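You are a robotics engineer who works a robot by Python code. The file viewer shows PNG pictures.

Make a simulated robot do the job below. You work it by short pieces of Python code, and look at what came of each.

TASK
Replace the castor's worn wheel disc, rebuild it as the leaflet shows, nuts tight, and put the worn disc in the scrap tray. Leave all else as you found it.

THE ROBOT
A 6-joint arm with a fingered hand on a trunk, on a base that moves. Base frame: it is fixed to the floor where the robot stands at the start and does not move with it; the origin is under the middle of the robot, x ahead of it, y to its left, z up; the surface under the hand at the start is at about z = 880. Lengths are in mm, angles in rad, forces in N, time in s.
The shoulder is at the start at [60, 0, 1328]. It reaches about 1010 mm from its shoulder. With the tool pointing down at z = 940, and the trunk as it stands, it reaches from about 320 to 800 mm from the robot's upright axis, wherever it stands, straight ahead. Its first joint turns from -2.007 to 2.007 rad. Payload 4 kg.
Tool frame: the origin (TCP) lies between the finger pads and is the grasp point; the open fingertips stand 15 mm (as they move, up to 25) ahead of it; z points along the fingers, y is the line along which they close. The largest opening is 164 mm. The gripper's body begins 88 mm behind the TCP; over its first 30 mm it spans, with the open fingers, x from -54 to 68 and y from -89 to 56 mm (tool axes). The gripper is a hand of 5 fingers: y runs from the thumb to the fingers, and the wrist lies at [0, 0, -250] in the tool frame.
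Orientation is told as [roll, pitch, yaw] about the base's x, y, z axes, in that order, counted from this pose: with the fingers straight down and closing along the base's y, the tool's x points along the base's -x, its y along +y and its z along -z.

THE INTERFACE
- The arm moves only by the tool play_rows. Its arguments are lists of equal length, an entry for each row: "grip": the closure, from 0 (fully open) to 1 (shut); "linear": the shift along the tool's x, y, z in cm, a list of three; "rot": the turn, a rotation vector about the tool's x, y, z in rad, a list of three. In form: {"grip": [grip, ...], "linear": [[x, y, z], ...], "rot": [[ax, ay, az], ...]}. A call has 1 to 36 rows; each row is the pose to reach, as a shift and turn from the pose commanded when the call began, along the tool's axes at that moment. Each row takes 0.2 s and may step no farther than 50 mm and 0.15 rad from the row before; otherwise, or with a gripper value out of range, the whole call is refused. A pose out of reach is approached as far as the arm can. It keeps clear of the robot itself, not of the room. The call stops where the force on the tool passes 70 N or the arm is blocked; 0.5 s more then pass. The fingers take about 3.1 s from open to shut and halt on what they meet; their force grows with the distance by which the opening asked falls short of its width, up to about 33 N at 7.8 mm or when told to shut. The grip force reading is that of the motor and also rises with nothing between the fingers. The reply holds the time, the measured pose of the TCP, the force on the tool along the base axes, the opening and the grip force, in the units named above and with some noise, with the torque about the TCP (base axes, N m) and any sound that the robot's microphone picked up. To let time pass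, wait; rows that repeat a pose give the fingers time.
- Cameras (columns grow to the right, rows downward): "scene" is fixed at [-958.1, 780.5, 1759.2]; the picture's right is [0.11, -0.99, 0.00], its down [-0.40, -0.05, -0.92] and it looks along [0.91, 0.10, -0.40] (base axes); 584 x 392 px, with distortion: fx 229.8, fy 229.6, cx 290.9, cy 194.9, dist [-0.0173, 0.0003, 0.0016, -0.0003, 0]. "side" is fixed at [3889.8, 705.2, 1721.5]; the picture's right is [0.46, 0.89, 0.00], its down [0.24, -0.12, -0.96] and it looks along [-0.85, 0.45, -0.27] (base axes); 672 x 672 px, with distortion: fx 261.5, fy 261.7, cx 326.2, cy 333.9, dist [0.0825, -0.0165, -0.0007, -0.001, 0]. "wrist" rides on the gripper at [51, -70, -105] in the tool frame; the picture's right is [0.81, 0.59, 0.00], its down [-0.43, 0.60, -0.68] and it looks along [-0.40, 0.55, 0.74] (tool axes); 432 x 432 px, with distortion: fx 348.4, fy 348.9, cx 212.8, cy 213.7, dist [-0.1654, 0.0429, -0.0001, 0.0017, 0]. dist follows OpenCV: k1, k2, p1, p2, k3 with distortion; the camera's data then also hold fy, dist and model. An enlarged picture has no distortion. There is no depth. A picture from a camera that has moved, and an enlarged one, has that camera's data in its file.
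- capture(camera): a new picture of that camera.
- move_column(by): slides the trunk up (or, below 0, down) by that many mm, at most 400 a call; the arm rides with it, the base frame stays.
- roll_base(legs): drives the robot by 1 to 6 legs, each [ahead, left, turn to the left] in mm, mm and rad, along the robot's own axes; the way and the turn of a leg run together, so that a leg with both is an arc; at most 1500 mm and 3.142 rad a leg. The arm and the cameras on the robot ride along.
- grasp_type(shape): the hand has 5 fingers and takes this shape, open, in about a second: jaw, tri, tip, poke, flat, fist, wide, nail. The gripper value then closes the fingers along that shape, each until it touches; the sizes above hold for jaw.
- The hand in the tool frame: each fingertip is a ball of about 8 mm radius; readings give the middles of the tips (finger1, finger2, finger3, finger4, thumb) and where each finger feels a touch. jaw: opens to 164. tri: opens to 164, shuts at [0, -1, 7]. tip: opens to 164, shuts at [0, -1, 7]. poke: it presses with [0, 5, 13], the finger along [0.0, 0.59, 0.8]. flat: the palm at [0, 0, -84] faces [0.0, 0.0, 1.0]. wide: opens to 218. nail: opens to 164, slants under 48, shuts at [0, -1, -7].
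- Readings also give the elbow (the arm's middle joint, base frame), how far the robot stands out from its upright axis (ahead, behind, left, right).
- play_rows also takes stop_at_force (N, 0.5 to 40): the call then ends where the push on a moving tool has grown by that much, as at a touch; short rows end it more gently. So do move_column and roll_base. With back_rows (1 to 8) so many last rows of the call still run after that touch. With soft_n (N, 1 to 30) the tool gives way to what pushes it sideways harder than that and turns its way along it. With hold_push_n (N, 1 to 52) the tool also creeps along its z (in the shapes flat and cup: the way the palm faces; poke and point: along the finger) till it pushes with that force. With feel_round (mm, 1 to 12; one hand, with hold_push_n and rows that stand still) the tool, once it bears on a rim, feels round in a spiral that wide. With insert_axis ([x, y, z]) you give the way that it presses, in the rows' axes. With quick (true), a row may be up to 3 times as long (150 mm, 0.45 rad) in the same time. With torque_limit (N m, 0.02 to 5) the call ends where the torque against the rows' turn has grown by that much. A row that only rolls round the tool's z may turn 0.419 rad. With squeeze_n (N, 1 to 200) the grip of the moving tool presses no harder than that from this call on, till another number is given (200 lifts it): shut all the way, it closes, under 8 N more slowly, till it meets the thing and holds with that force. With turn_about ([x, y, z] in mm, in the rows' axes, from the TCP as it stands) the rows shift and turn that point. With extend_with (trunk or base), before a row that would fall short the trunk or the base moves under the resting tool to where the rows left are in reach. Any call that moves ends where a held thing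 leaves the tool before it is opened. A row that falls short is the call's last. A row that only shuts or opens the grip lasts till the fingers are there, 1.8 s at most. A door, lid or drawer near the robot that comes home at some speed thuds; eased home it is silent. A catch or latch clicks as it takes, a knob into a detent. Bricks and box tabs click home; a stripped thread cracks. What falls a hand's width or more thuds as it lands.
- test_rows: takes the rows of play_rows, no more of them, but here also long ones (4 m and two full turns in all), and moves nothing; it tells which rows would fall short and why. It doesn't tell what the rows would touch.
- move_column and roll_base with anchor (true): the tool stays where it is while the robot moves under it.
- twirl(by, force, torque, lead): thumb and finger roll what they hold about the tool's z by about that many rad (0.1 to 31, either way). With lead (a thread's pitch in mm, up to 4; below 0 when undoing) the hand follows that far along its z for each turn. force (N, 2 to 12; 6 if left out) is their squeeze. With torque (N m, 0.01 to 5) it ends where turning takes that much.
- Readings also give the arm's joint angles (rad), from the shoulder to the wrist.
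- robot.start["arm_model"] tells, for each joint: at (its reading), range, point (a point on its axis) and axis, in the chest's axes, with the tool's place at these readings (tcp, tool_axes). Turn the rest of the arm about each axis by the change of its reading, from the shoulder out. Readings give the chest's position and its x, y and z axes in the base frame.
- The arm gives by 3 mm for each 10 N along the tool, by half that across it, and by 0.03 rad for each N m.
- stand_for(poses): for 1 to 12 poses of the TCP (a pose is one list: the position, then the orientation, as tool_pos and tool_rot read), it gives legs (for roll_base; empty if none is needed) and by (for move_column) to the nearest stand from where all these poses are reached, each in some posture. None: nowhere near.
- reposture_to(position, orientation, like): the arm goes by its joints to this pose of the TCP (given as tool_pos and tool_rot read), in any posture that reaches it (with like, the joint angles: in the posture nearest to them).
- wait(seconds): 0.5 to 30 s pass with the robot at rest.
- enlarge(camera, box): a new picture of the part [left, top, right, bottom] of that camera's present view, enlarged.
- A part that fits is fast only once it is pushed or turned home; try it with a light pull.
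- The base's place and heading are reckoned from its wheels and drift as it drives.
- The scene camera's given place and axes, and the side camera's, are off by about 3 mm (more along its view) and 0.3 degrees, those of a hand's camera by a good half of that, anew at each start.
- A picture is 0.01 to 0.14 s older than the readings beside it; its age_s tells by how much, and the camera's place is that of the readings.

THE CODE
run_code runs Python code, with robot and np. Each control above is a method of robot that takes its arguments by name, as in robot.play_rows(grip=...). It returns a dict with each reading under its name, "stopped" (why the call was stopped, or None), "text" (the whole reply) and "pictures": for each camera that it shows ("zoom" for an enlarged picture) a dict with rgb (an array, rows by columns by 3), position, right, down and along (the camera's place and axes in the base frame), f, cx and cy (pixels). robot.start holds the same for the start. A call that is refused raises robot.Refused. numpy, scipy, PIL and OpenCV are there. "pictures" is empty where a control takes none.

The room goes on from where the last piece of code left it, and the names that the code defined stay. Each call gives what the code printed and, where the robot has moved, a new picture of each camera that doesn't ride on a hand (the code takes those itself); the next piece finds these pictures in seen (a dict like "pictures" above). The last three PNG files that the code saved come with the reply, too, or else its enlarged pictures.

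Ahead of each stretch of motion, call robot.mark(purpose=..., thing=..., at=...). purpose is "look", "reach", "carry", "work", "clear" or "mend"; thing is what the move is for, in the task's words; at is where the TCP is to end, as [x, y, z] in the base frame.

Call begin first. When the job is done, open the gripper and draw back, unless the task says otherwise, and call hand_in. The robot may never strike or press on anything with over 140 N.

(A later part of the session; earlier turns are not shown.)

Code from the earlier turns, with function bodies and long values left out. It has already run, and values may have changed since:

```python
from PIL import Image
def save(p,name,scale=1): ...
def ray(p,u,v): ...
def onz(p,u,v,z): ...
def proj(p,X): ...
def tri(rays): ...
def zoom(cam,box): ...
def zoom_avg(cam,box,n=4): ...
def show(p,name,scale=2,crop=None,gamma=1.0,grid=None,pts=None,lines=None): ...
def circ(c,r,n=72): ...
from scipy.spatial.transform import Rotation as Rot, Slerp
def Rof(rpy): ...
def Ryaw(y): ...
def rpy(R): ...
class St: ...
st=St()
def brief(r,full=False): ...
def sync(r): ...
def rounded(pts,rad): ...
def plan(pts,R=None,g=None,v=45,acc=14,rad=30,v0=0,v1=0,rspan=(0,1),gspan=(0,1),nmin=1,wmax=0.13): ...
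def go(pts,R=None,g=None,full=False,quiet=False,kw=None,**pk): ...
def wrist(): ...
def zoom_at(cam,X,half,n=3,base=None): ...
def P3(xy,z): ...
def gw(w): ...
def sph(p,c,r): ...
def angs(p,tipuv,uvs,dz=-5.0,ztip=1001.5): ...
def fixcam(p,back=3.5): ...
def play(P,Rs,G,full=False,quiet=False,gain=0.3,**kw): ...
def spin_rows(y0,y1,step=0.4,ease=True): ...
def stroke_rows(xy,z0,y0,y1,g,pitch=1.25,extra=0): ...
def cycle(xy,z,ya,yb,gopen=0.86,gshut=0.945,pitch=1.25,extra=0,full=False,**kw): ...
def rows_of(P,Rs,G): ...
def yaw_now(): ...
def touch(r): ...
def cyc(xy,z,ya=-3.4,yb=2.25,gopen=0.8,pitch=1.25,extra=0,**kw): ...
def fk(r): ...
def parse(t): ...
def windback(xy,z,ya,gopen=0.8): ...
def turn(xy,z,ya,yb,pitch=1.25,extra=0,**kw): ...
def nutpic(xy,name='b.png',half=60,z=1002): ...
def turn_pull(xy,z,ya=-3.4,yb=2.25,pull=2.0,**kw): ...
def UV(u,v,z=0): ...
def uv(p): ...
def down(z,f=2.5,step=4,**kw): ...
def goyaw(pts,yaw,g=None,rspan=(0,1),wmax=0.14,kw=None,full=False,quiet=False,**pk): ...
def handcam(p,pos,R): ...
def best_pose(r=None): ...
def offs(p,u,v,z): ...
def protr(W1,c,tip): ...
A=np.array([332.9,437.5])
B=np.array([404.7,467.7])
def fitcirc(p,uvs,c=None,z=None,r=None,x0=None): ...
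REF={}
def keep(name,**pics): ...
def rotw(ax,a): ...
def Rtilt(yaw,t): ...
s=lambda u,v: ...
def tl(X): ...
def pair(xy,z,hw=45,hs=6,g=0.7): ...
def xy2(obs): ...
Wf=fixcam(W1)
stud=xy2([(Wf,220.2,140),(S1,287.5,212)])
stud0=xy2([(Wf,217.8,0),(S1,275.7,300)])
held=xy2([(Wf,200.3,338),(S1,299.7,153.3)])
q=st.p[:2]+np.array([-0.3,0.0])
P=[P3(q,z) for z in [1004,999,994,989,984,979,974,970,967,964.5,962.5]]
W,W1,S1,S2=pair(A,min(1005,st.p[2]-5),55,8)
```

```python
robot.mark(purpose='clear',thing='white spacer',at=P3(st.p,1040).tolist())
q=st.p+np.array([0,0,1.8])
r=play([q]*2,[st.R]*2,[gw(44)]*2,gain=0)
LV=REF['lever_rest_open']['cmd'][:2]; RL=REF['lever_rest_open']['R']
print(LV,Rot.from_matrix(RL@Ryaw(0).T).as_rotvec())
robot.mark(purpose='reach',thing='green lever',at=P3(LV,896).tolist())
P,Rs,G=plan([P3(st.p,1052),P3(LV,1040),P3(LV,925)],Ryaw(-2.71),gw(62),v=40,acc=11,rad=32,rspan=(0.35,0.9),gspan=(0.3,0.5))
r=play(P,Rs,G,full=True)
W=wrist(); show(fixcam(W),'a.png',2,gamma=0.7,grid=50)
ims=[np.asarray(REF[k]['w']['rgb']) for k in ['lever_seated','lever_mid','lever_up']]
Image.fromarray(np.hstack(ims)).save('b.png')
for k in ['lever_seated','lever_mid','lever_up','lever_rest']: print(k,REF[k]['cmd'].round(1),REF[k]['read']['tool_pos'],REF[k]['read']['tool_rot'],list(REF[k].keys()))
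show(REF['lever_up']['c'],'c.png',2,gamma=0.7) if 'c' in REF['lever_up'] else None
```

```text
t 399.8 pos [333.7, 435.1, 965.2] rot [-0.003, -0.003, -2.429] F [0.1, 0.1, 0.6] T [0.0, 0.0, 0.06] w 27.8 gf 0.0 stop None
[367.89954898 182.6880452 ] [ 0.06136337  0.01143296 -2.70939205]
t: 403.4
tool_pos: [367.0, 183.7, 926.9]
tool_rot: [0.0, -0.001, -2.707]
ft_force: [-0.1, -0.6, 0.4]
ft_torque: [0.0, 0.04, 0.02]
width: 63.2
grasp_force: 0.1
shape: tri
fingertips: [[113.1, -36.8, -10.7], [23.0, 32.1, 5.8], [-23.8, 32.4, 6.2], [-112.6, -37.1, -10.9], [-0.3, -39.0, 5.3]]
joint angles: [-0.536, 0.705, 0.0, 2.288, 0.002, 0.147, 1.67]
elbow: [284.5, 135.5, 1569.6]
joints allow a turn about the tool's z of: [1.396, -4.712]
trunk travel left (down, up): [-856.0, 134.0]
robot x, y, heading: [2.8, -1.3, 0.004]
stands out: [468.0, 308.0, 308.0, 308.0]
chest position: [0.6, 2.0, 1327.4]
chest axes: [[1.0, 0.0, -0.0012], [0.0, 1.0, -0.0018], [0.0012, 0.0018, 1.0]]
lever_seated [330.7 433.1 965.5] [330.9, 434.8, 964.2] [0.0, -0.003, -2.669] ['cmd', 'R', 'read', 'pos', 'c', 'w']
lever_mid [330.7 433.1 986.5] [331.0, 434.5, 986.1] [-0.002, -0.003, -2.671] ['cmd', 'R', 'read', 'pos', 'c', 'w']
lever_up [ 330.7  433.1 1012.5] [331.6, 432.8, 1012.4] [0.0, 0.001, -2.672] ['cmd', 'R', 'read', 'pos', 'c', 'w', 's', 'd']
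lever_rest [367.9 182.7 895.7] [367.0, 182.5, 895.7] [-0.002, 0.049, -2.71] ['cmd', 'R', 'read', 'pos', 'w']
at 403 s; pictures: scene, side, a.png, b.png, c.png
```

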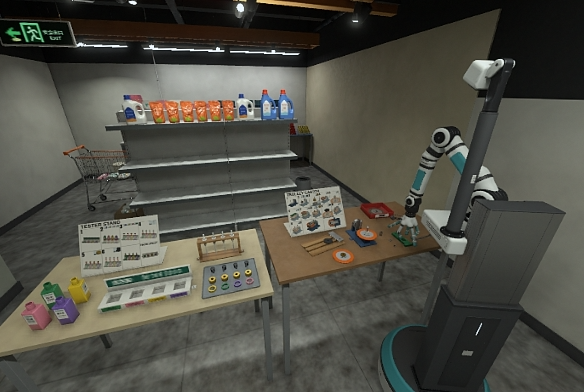

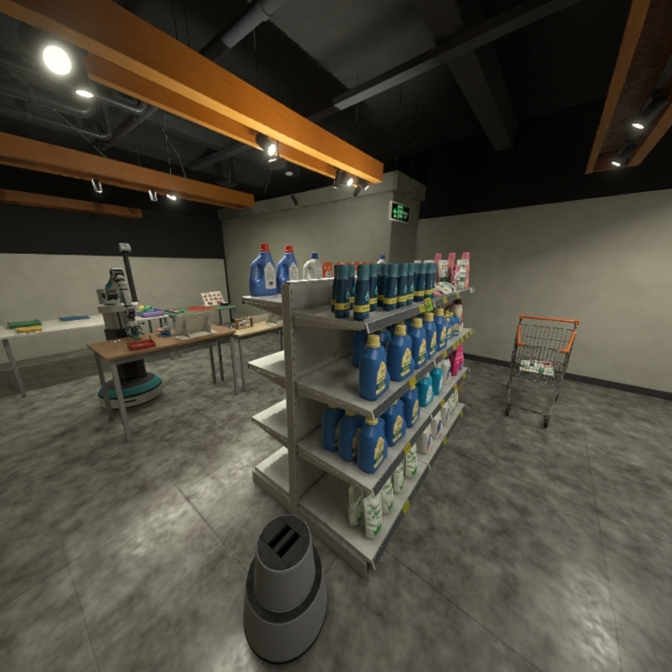

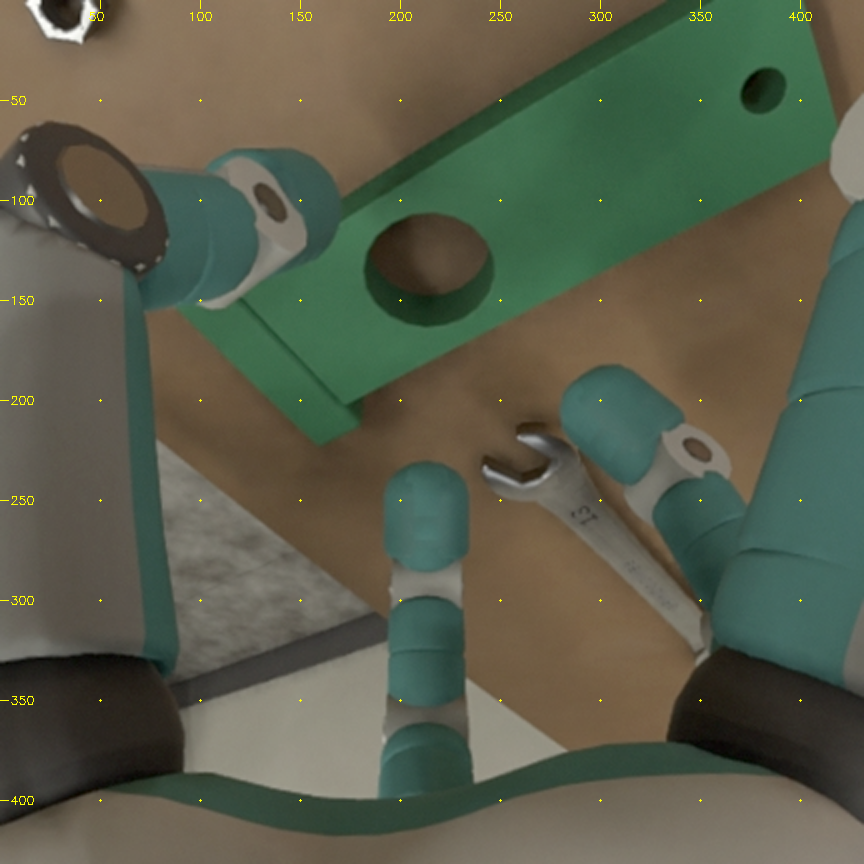

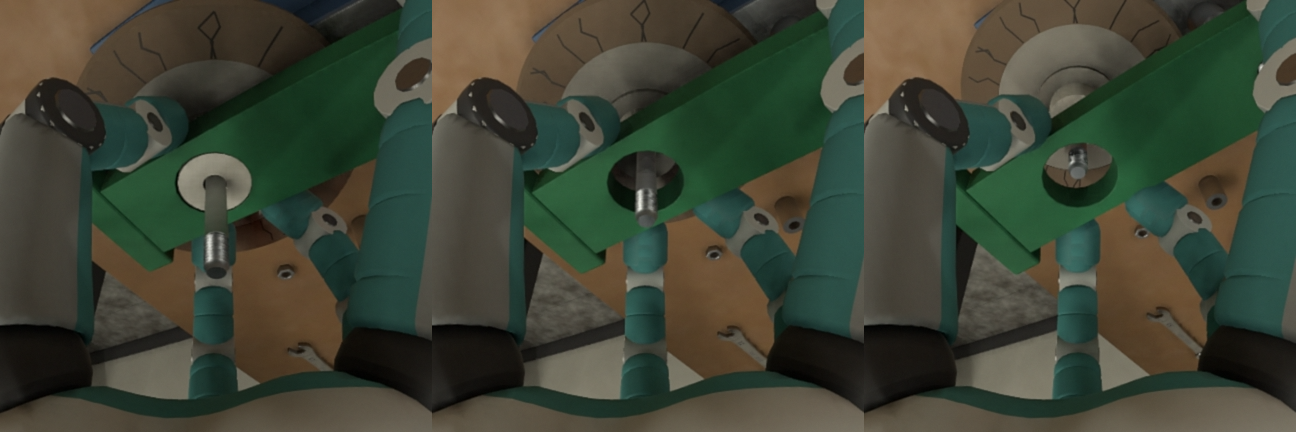

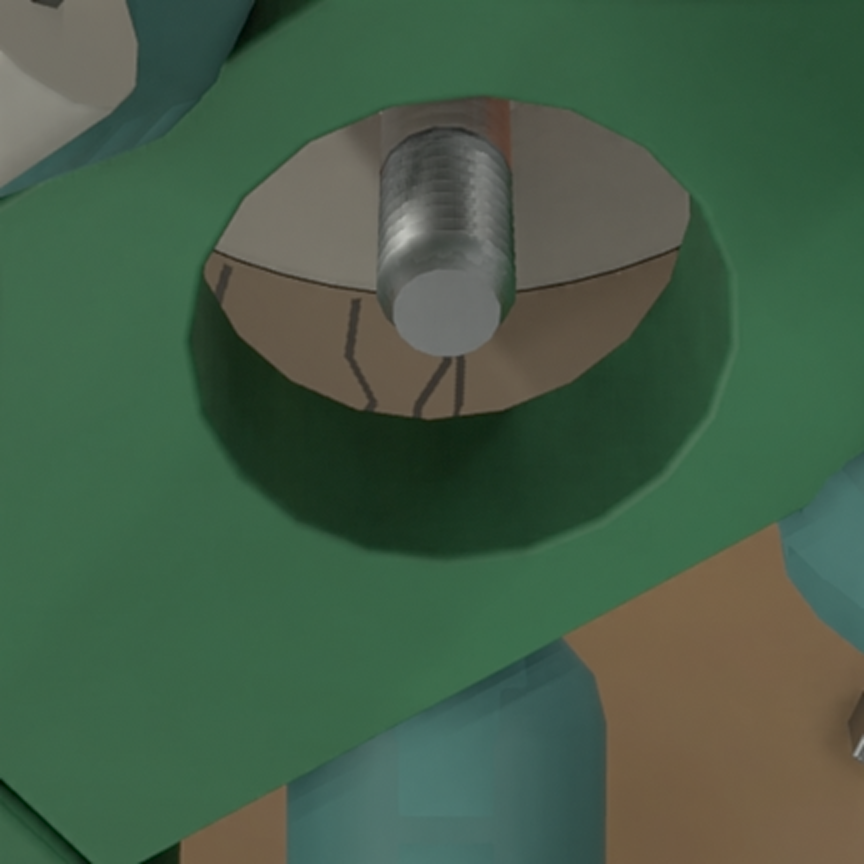

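```python
pos,R=best_pose(); H=handcam(W,pos,R)
Z1=zoom_avg('wrist',[170,90,260,180],3); Z2=zoom_avg('wrist',[345,10,425,90],3)
show(Z1,'a.png',2,gamma=0.6,grid=50); show(Z2,'b.png',2,gamma=0.6,grid=50)
b=onz(H,214.5,134.5,892.3); s_=onz(H,381.5,45,892.3); print(b,s_,np.linalg.norm(s_-b),np.arctan2(*(s_-b)[1::-1]),pos)
print(R.T@(b-pos), R.T@(s_-pos))
S1=zoom_at('scene',P3(A,965),10); show(S1,'c.png',2,gamma=0.7)
```

```text
[369.24081991 190.68597906 892.3       ] [443.19733498 219.83720726 892.3       ] 79.49440374588393 0.3754679602184195 [367.14830091 183.94651722 926.34655019]
[ 4.76963547 -5.23193623 34.04179758] [84.12509455 -0.53459188 33.96244209]
at 403 s; pictures: a.png, b.png, c.png
```

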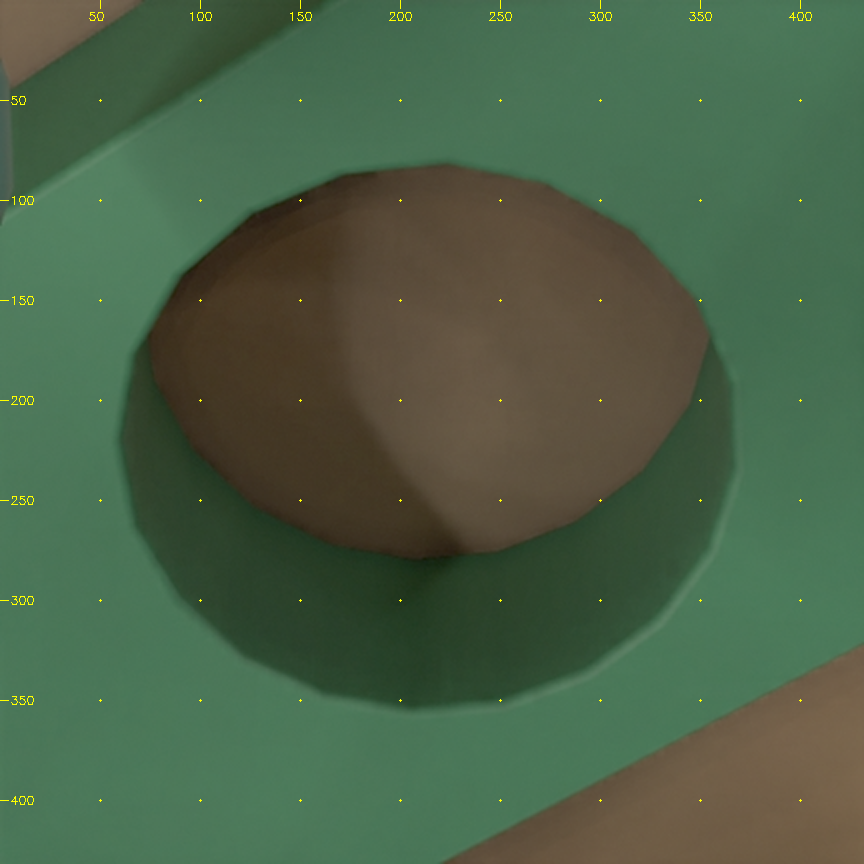

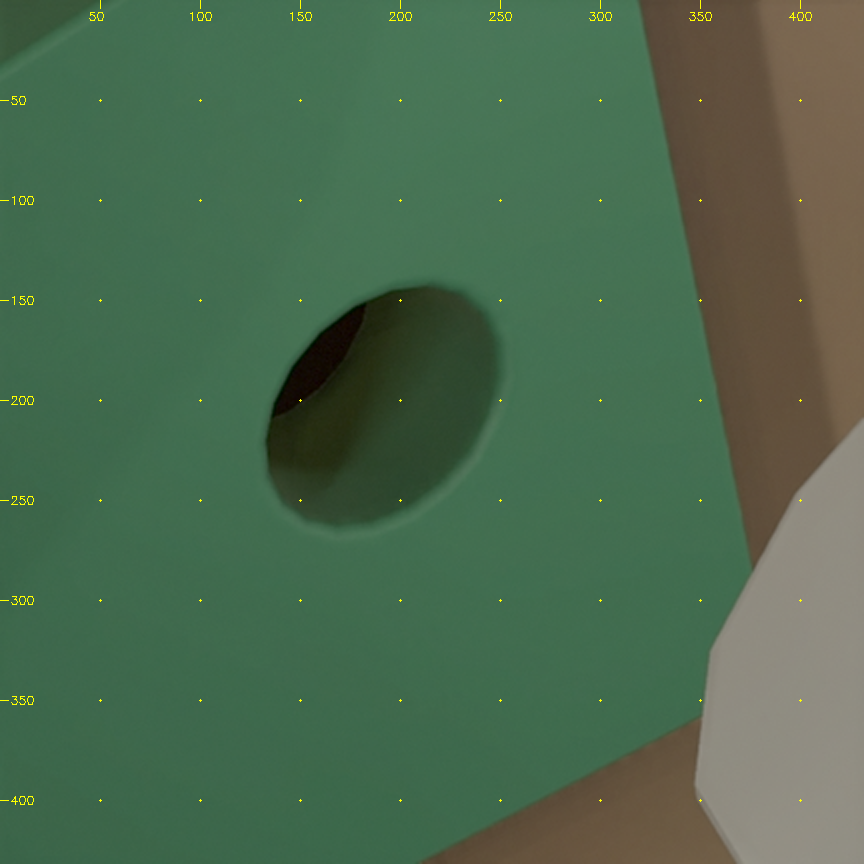

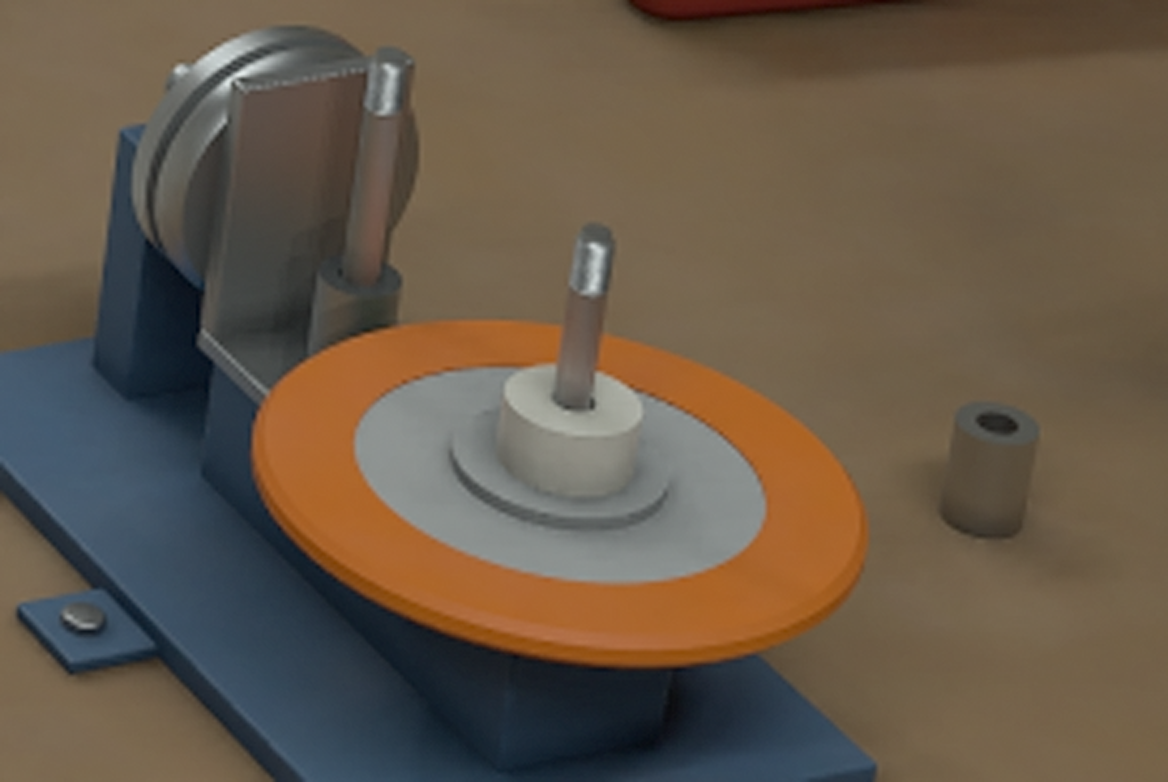

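```python
big=[(60,220),(67,177),(91,137),(126,107),(172,87),(224,82),(272,91),(317,116),(348,151),(366,192),(367,236),(355,275),(329,311),(293,336),(252,351),(207,355),(163,346),(121,327),(89,298),(68,262)]
small=[(133,222),(137,203),(147,183),(163,164),(183,150),(212,142),(232,147),(246,161),(250,183),(246,207),(235,229),(216,248),(193,260),(170,263),(150,258),(137,243)]
H1=handcam(Z1,pos,R); H2=handcam(Z2,pos,R)
print(fitcirc(H1,big,z=892.3),fitcirc(H1,big,r=15.25,x0=892)); print(fitcirc(H2,small,z=892.3),fitcirc(H2,small,r=4.7,x0=892))
S1=zoom_at('scene',P3([400,200],894),11); show(S1,'a.png',2,gamma=0.7,grid=50,pts=[P3([369.2,190.7],894.5),P3([443.2,219.8],894.5)])
show(REF['lever_up']['s'],'b.png',2,gamma=0.7)
for k in ['lever_seated','lever_mid','lever_up','lever_rest']: print(k,REF[k]['read']['fingertips'],REF[k]['read']['width'])
```

```text
(array([369.1 , 189.63]), 892.3, 15.11, 0.16) (array([368.96, 188.89]), 891.0, 15.25, 0.16)
(array([443.38, 219.57]), 892.3, 4.8, 0.1) (array([442.17, 220.61]), 895.19, 4.7, 0.1)
lever_seated [[100.0, -33.0, 0.5], [16.7, 24.9, 5.6], [-16.5, 23.2, 5.5], [-100.6, -33.2, -0.3], [-0.3, -28.9, 6.6]] 45.8
lever_mid [[90.2, -29.5, 5.0], [17.1, 24.8, 6.3], [-16.4, 21.8, 4.9], [-98.4, -31.8, 1.4], [-0.3, -28.9, 6.6]] 45.3
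lever_up [[89.6, -28.2, 5.0], [17.4, 24.9, 5.6], [-14.9, 22.3, 4.8], [-98.4, -31.8, 1.4], [0.0, -30.0, 6.5]] 44.7
lever_rest [[89.6, -28.2, 5.0], [17.3, 22.4, 5.8], [-16.9, 22.5, 6.3], [-98.4, -31.8, 1.4], [0.0, -30.0, 6.5]] 45.3
at 403 s; pictures: a.png, b.png
```

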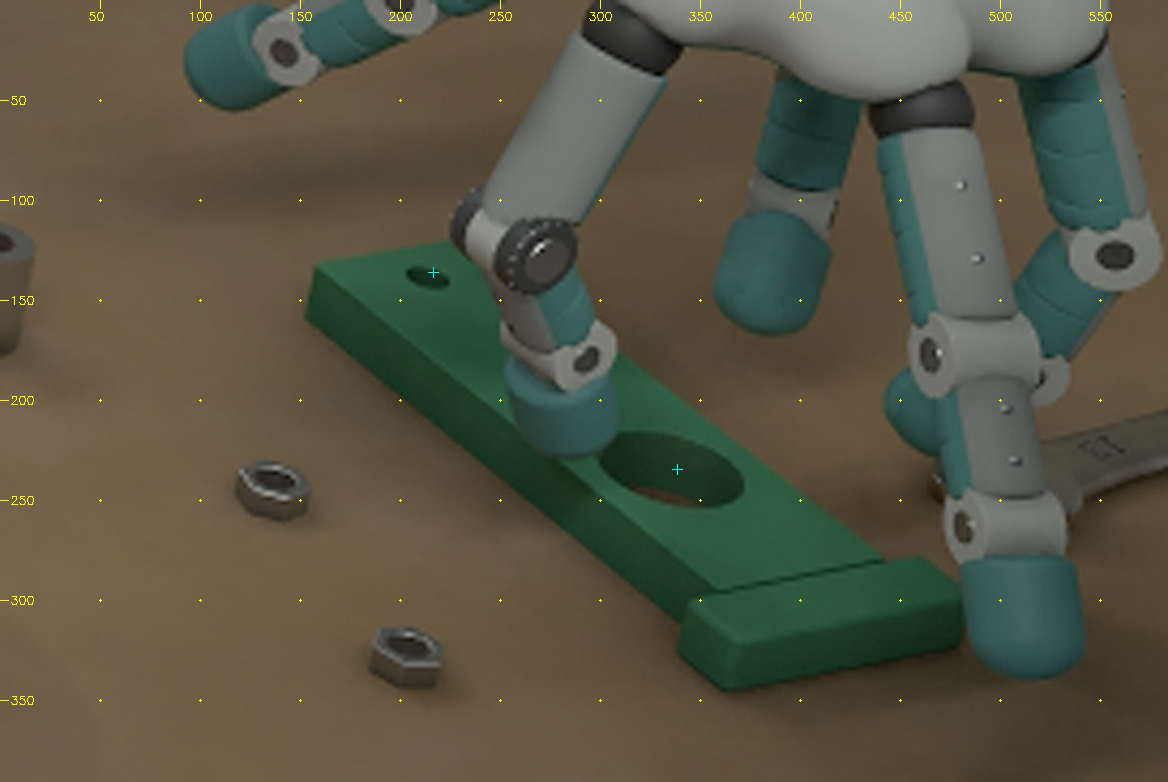

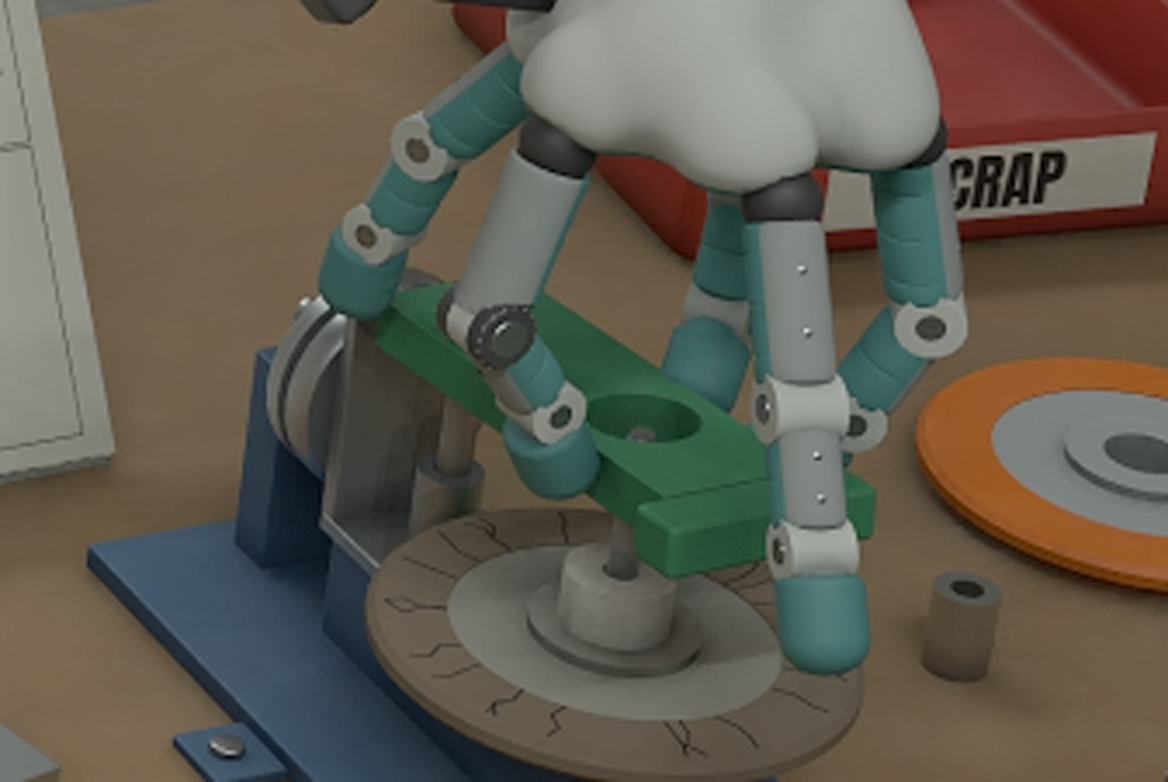

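```python
q=st.p[:2]+np.array([-0.35,0.9])
r=go([P3(q,915),P3(q,896.0)],Ryaw(-2.719),gw(60),v=12,acc=5,rad=8)
r=play([st.p.copy()]*3,[st.R]*3,[gw(35)]*3,squeeze_n=26,full=True)
W=wrist(); keep('lever_grip',w=W); show(fixcam(W),'a.png',2,gamma=0.7,grid=50)
```

```text
t 404.9 pos [368.1, 183.3, 896.6] rot [0.002, -0.003, -2.716] F [0.1, -0.2, -0.4] T [0.03, -0.03, 0.03] w 61.6 gf 0.1 stop None
t: 406.6
tool_pos: [368.1, 183.3, 896.3]
tool_rot: [0.002, -0.003, -2.716]
ft_force: [0.1, -0.6, 1.1]
mean force: [0.0, 0.02, -0.01]
ft_torque: [-0.02, 0.03, 0.02]
width: 47.7
grasp_force: 26.3
shape: tri
fingertips: [[94.8, -29.7, 1.9], [15.5, 23.6, 4.3], [-15.1, 22.8, 4.8], [-97.2, -31.2, 0.9], [0.4, -28.0, 5.1]]
touch: [-, [15.2, 17.8, 4.1], [-15.3, 17.3, 4.1], -, [-0.5, -23.7, 4.2]]
joint angles: [-0.536, 0.799, 0.0, 2.25, -0.003, 0.094, 1.684]
elbow: [299.0, 145.7, 1547.0]
joints allow a turn about the tool's z of: [1.396, -4.712]
trunk travel left (down, up): [-856.0, 134.0]
robot x, y, heading: [2.8, -1.3, 0.004]
stands out: [454.0, 308.0, 308.0, 308.0]
chest position: [0.6, 2.0, 1327.4]
chest axes: [[1.0, 0.0, -0.0012], [0.0, 1.0, -0.0018], [0.0012, 0.0018, 1.0]]
at 407 s; pictures: scene, side, a.png
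```

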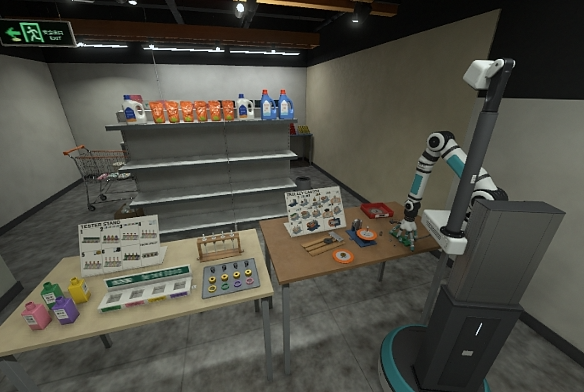

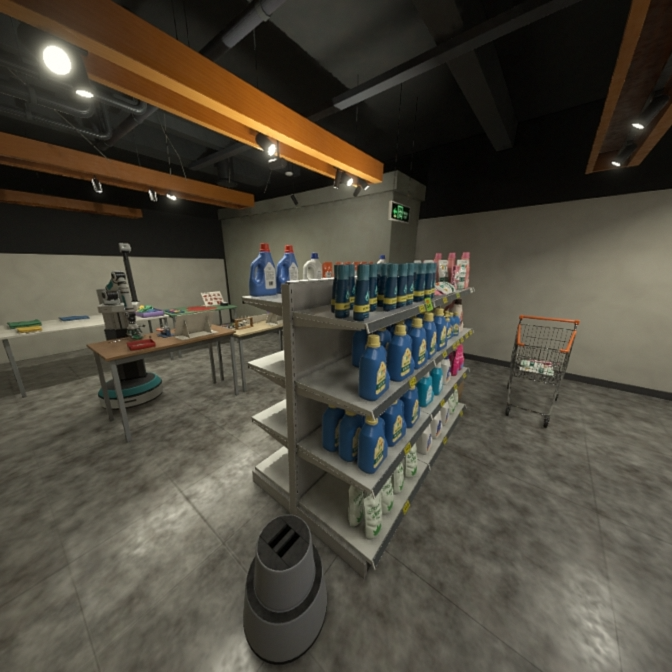

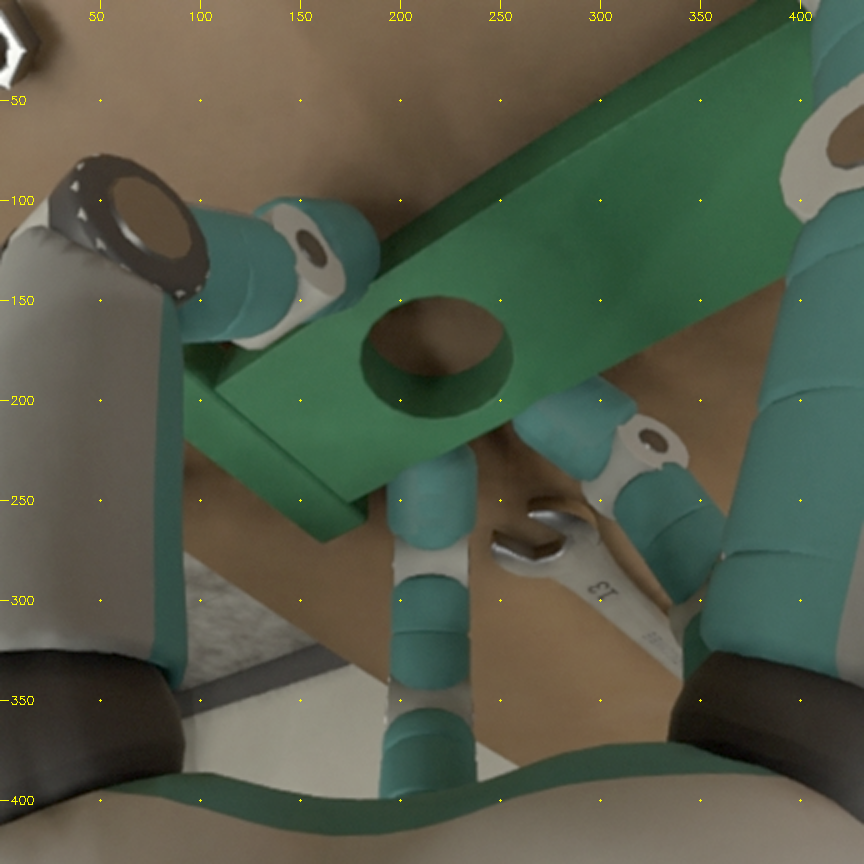

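```python
Z1=zoom_avg('wrist',[100,0,432,332],4); show(Z1,'a.png',3,gamma=0.6,grid=25)
Z2=zoom_avg('wrist',[170,130,266,226],4); show(Z2,'b.png',2,gamma=0.6,grid=50)
keep('lever_grip',w=W,z1=Z1,z2=Z2)
```

```text
at 407 s; pictures: a.png, b.png
```

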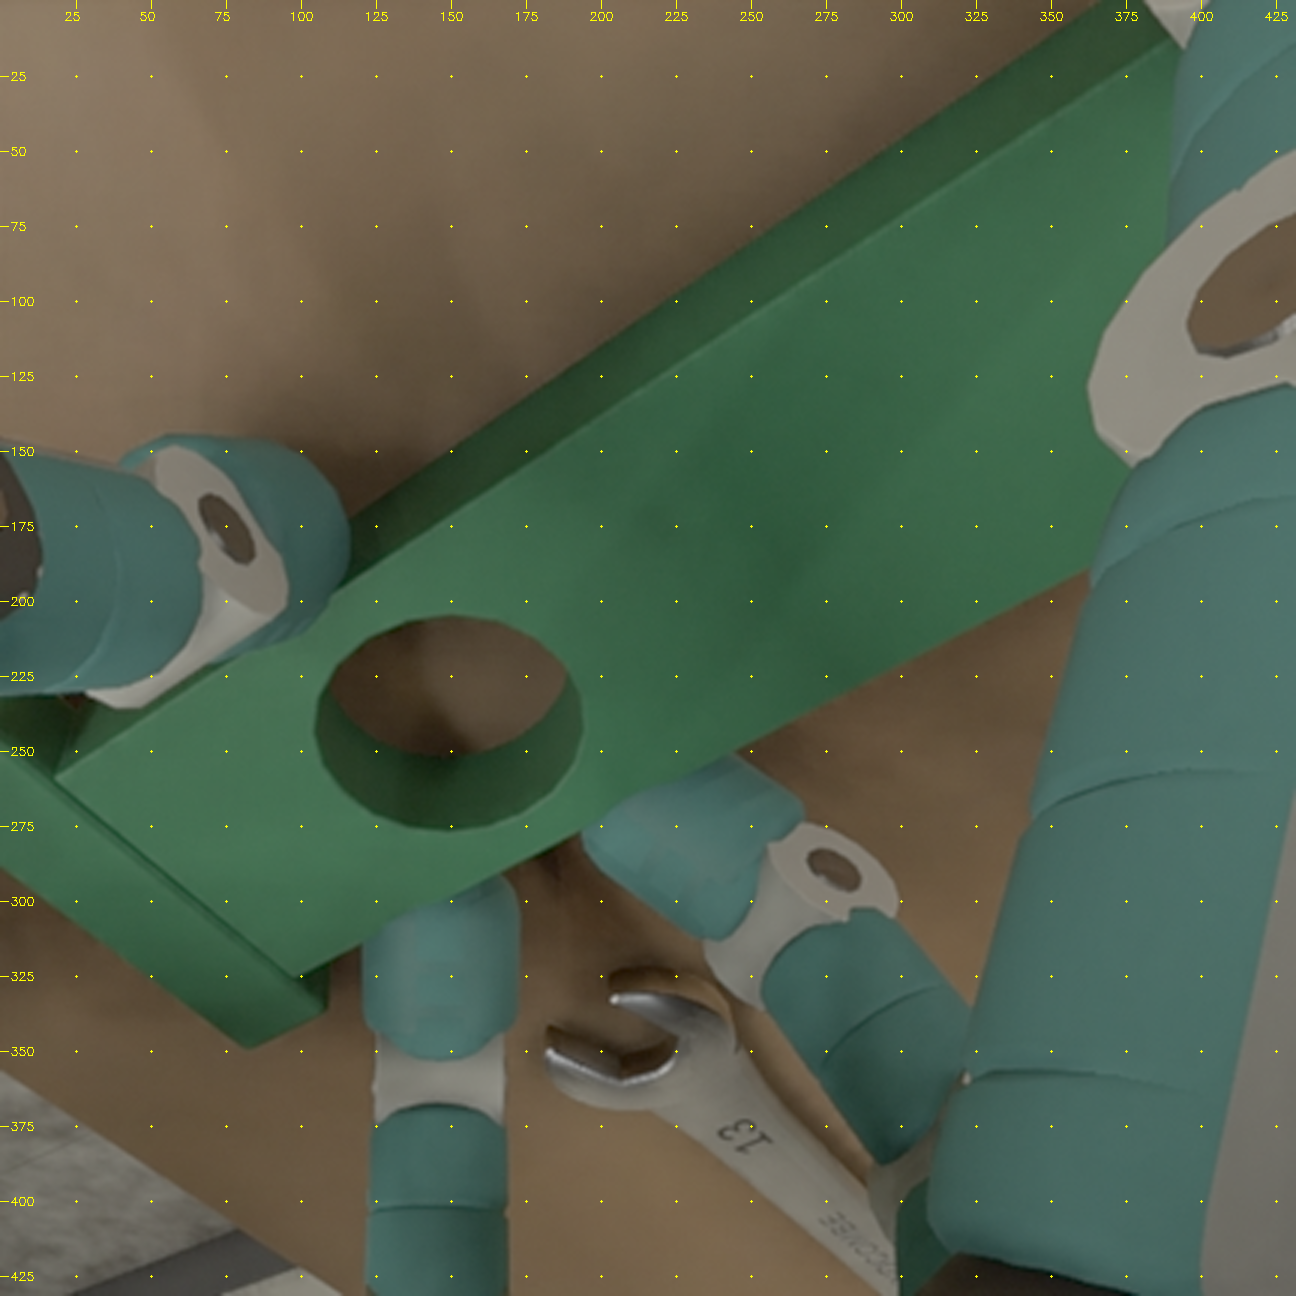

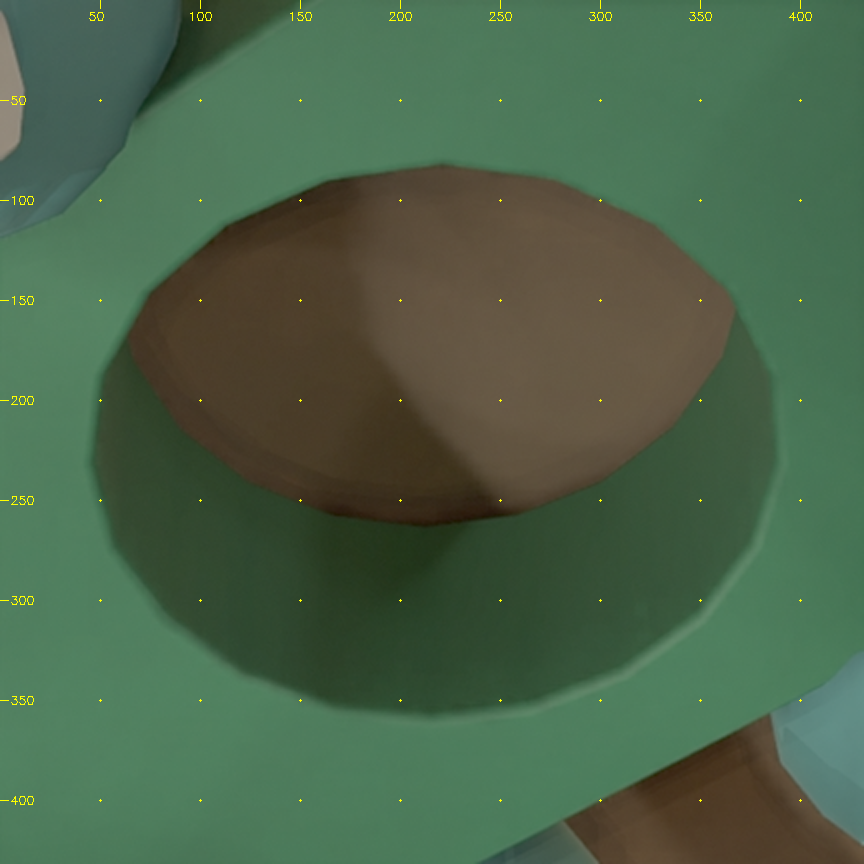

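```python
pos,R=best_pose(); H1=handcam(Z1,pos,R); H2=handcam(Z2,pos,R)
big=[(46,230),(51,187),(74,146),(113,113),(164,90),(222,82),(279,90),(327,112),(364,146),(386,188),(388,231),(378,271),(351,308),(311,336),(265,352),(215,358),(165,352),(120,335),(82,307),(56,271)]
c,zz,rr,e=fitcirc(H2,big,r=15.13,x0=892); print(c,zz,e,fitcirc(H2,big,z=892.3))
for zt in [892.3,zz]:
    T=lambda px,z=zt:(R.T@(onz(H1,*px,z)-pos))
    near=np.array([T(p_) for p_ in [(18.5,258.3),(113.3,196),(250,106),(388,14.5)]]); far=np.array([T(p_) for p_ in [(97,325),(245,250),(362,190.3)]])
    bot=np.array([T(p_,zt-14) for p_ in [(116,171.5),(365,0)]])
    print(zt,near.round(1).tolist(),far.round(1).tolist(),bot.round(1).tolist())
    print(np.polyfit(near[:,0],near[:,1],1),np.polyfit(far[:,0],far[:,1],1),np.polyfit(bot[:,0],bot[:,1],1))
    print('big',R.T@(P3(fitcirc(H2,big,z=zt)[0],zt)-pos))
```

```text
[370.39 187.85] 894.36 0.16 (array([370.1 , 186.29]), 892.3, 15.42, 0.16)
892.3 [[-37.4, -23.4, 3.7], [5.5, -23.3, 3.6], [51.9, -23.3, 3.4], [86.8, -23.3, 3.3]] [[-38.2, 20.1, 3.8], [29.0, 20.1, 3.6], [68.6, 20.0, 3.5]] [[6.2, -24.0, 17.6], [87.3, -24.0, 17.3]]
[ 9.37642189e-04 -2.33576561e+01] [-6.22394503e-04  2.01000998e+01] [ 4.18392507e-04 -2.40316308e+01]
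big [ 3.8659074  -1.48878342  3.62900435]
894.36 [[-35.8, -24.3, 1.6], [6.3, -24.2, 1.5], [51.9, -24.1, 1.4], [86.1, -24.2, 1.3]] [[-36.5, 18.4, 1.7], [29.4, 18.4, 1.5], [68.3, 18.3, 1.4]] [[7.0, -24.8, 15.5], [86.7, -24.8, 15.3]]
[ 9.37642189e-04 -2.42488307e+01] [-6.22394503e-04  1.84003961e+01] [ 4.18392507e-04 -2.48110131e+01]
big [ 4.75467976 -2.78078552  1.56374063]
at 407 s; pictures: none, as the robot has not moved
```

```python
robot.mark(purpose='carry',thing='green lever',at=[330.1,432.0,965.5])
LC=np.array([330.1,432.2])
r=go([P3(st.p,1050),P3(LC,1050),P3(LC,1027)],Ryaw(-2.744),None,rad=35,v=38,acc=11,rspan=(0.3,0.9),full=True)
W=wrist(); Z1=zoom_avg('wrist',[100,0,432,332],4); show(Z1,'a.png',3,gamma=0.6,grid=25)
Z2=zoom_avg('wrist',[170,130,266,226],4); show(Z2,'b.png',2,gamma=0.6,grid=50)
S1=zoom_at('scene',P3(0.4*A+0.6*B,1000),9); show(S1,'c.png',2,gamma=0.7,grid=50)
```

```text
t: 410.0
tool_pos: [327.2, 433.0, 1027.8]
tool_rot: [-0.003, -0.001, -2.744]
ft_force: [0.4, -0.3, -1.2]
ft_torque: [-0.03, 0.04, 0.05]
width: 47.3
grasp_force: 25.8
shape: tri
fingertips: [[90.0, -30.1, 4.9], [15.4, 23.4, 5.0], [-15.1, 22.8, 4.8], [-87.6, -28.8, 5.3], [0.1, -28.7, 5.6]]
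touch: [[88.7, -23.2, 2.0], [15.4, 17.5, 4.2], [-15.3, 17.4, 3.1], -, [-0.1, -24.4, 4.9]]
joint angles: [-1.012, 0.637, 0.0, 1.894, 0.005, 0.607, 2.18]
elbow: [187.3, 205.8, 1588.0]
joints allow a turn about the tool's z of: [0.698, -5.061]
trunk travel left (down, up): [-856.0, 134.0]
robot x, y, heading: [2.8, -1.3, 0.004]
stands out: [412.0, 308.0, 546.0, 308.0]
chest position: [1.5, 2.5, 1328.1]
chest axes: [[1.0, 0.0, -0.0008], [0.0, 1.0, -0.0027], [0.0008, 0.0027, 1.0]]
at 410 s; pictures: scene, side, a.png, b.png, c.png
```

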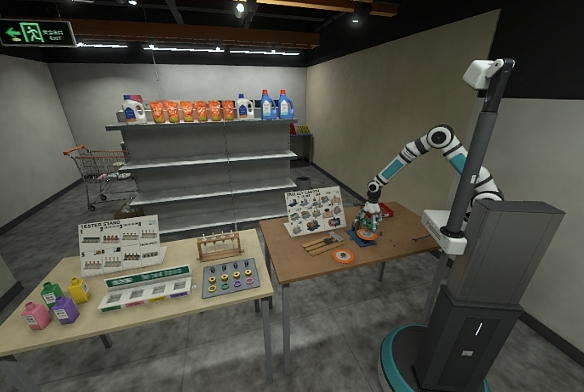

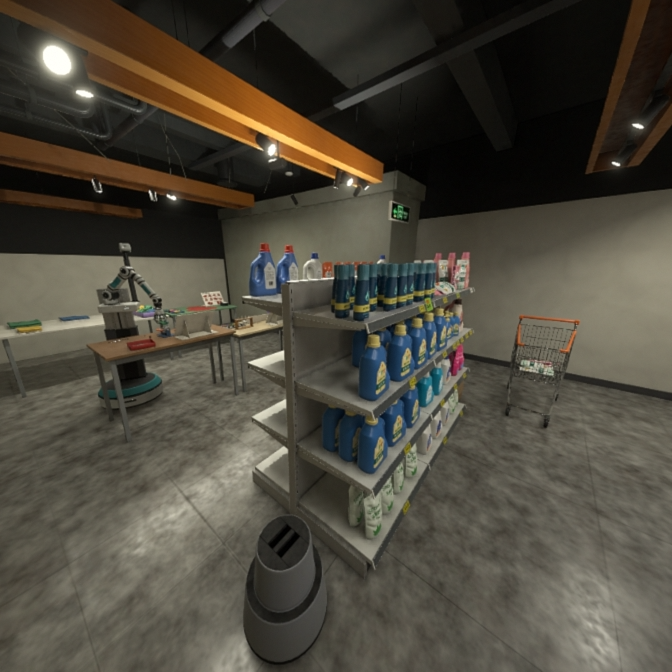

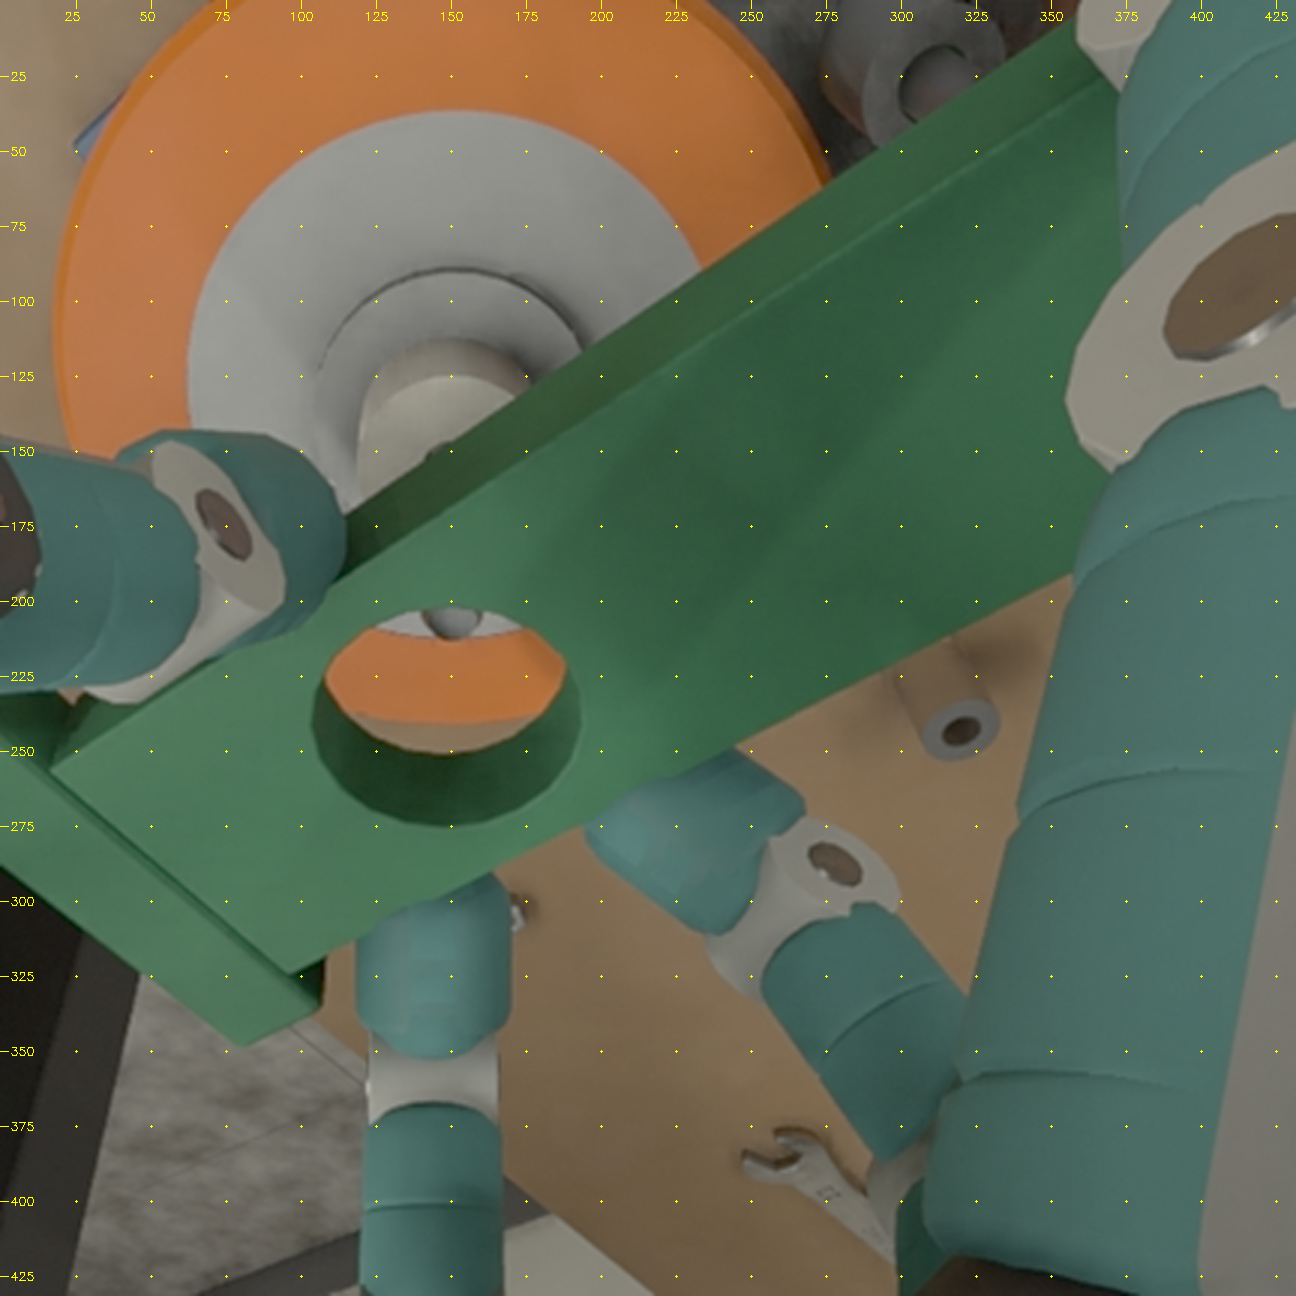

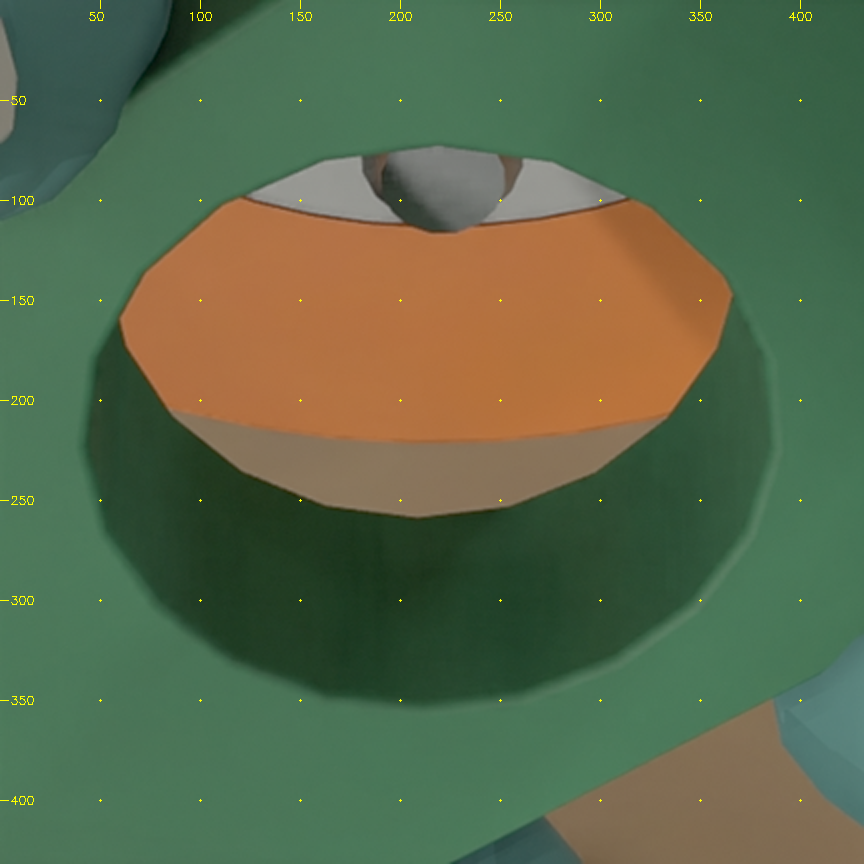

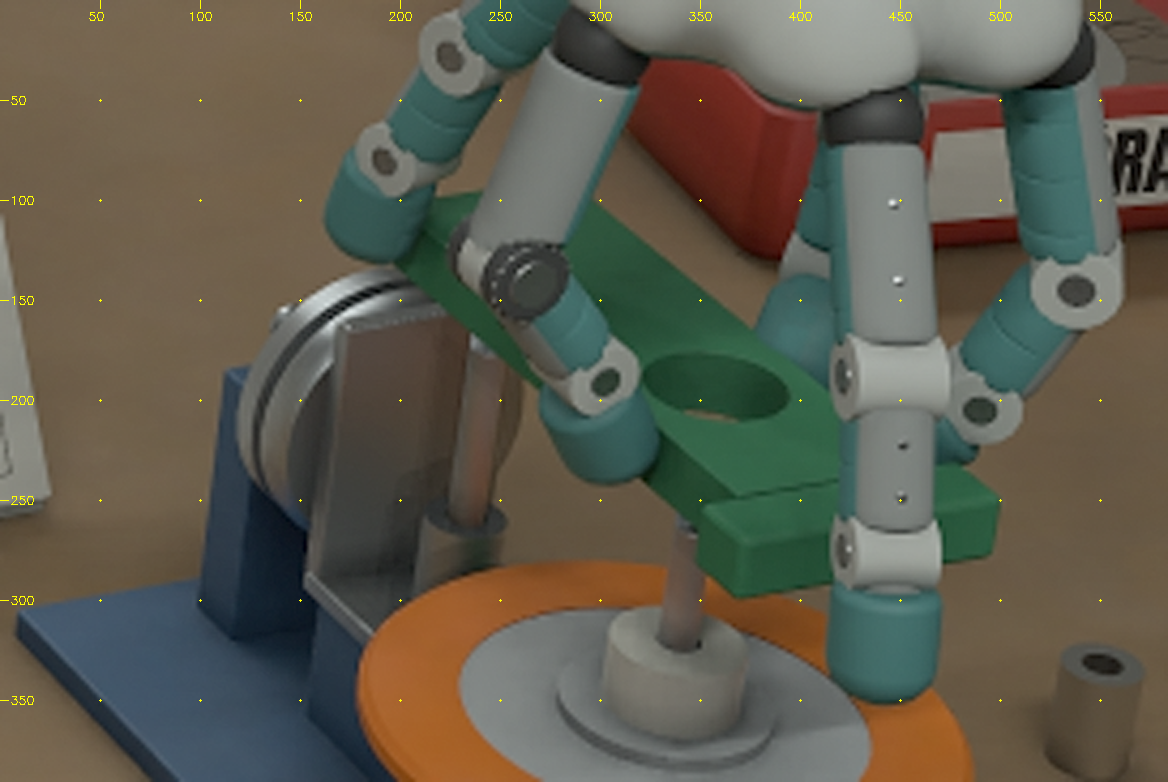

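```python
pos,R=best_pose(); H1=handcam(Z1,pos,R); H2=handcam(Z2,pos,R)
big=[(43,223),(48,179),(72,137),(110,104),(162,80),(219,73),(277,81),(325,103),(361,137),(383,179),(386,223),(375,264),(348,302),(308,330),(262,346),(211,353),(161,346),(116,329),(78,300),(53,263)]
c,zz,rr,e=fitcirc(H2,big,r=15.13,x0=pos[2]-2); print('big',c,zz,e,R.T@(P3(c,zz)-pos))
tipA=onz(H2,221.5,91.5,1004.3); print('tipA',tipA,R.T@(tipA-pos))
hb=xy2([(H2,214.5,213),(S1,357.7,193.5)]); sa=xy2([(H2,221.5,91.5),(S1,341.7,295)]); print('azimuth method',hb,sa,sa-hb)
T=lambda px,z=zz:(R.T@(onz(H1,*px,z)-pos))
near=np.array([T(p_) for p_ in [(17.5,256.3),(112,194.3),(366,26.5)]]); far=np.array([T(p_) for p_ in [(96,324),(245,249),(357,191)]])
print(np.polyfit(near[:,0],near[:,1],1),np.polyfit(far[:,0],far[:,1],1))
Z3=zoom_avg('wrist',[295,0,375,80],4); show(Z3,'a.png',2,gamma=0.55,grid=50)
S2=zoom_at('side',P3(0.4*A+0.6*B,1000),6); show(S2,'c.png',2,gamma=0.7,grid=50)
```

```text
big [331.28 437.36] 1026.35 0.14 [ 5.00473289 -3.5544059   1.61142282]
tipA [ 331.99212372  436.75417458 1004.3       ] [ 5.4487822  -2.65395833 23.65838767]
azimuth method [331.76018086 439.70251567] [332.56218961 439.55973981] [ 0.80200875 -0.14277586]
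[ 4.09389882e-03 -2.49199593e+01] [2.09275968e-03 1.77439743e+01]
at 410 s; pictures: a.png, c.png
```

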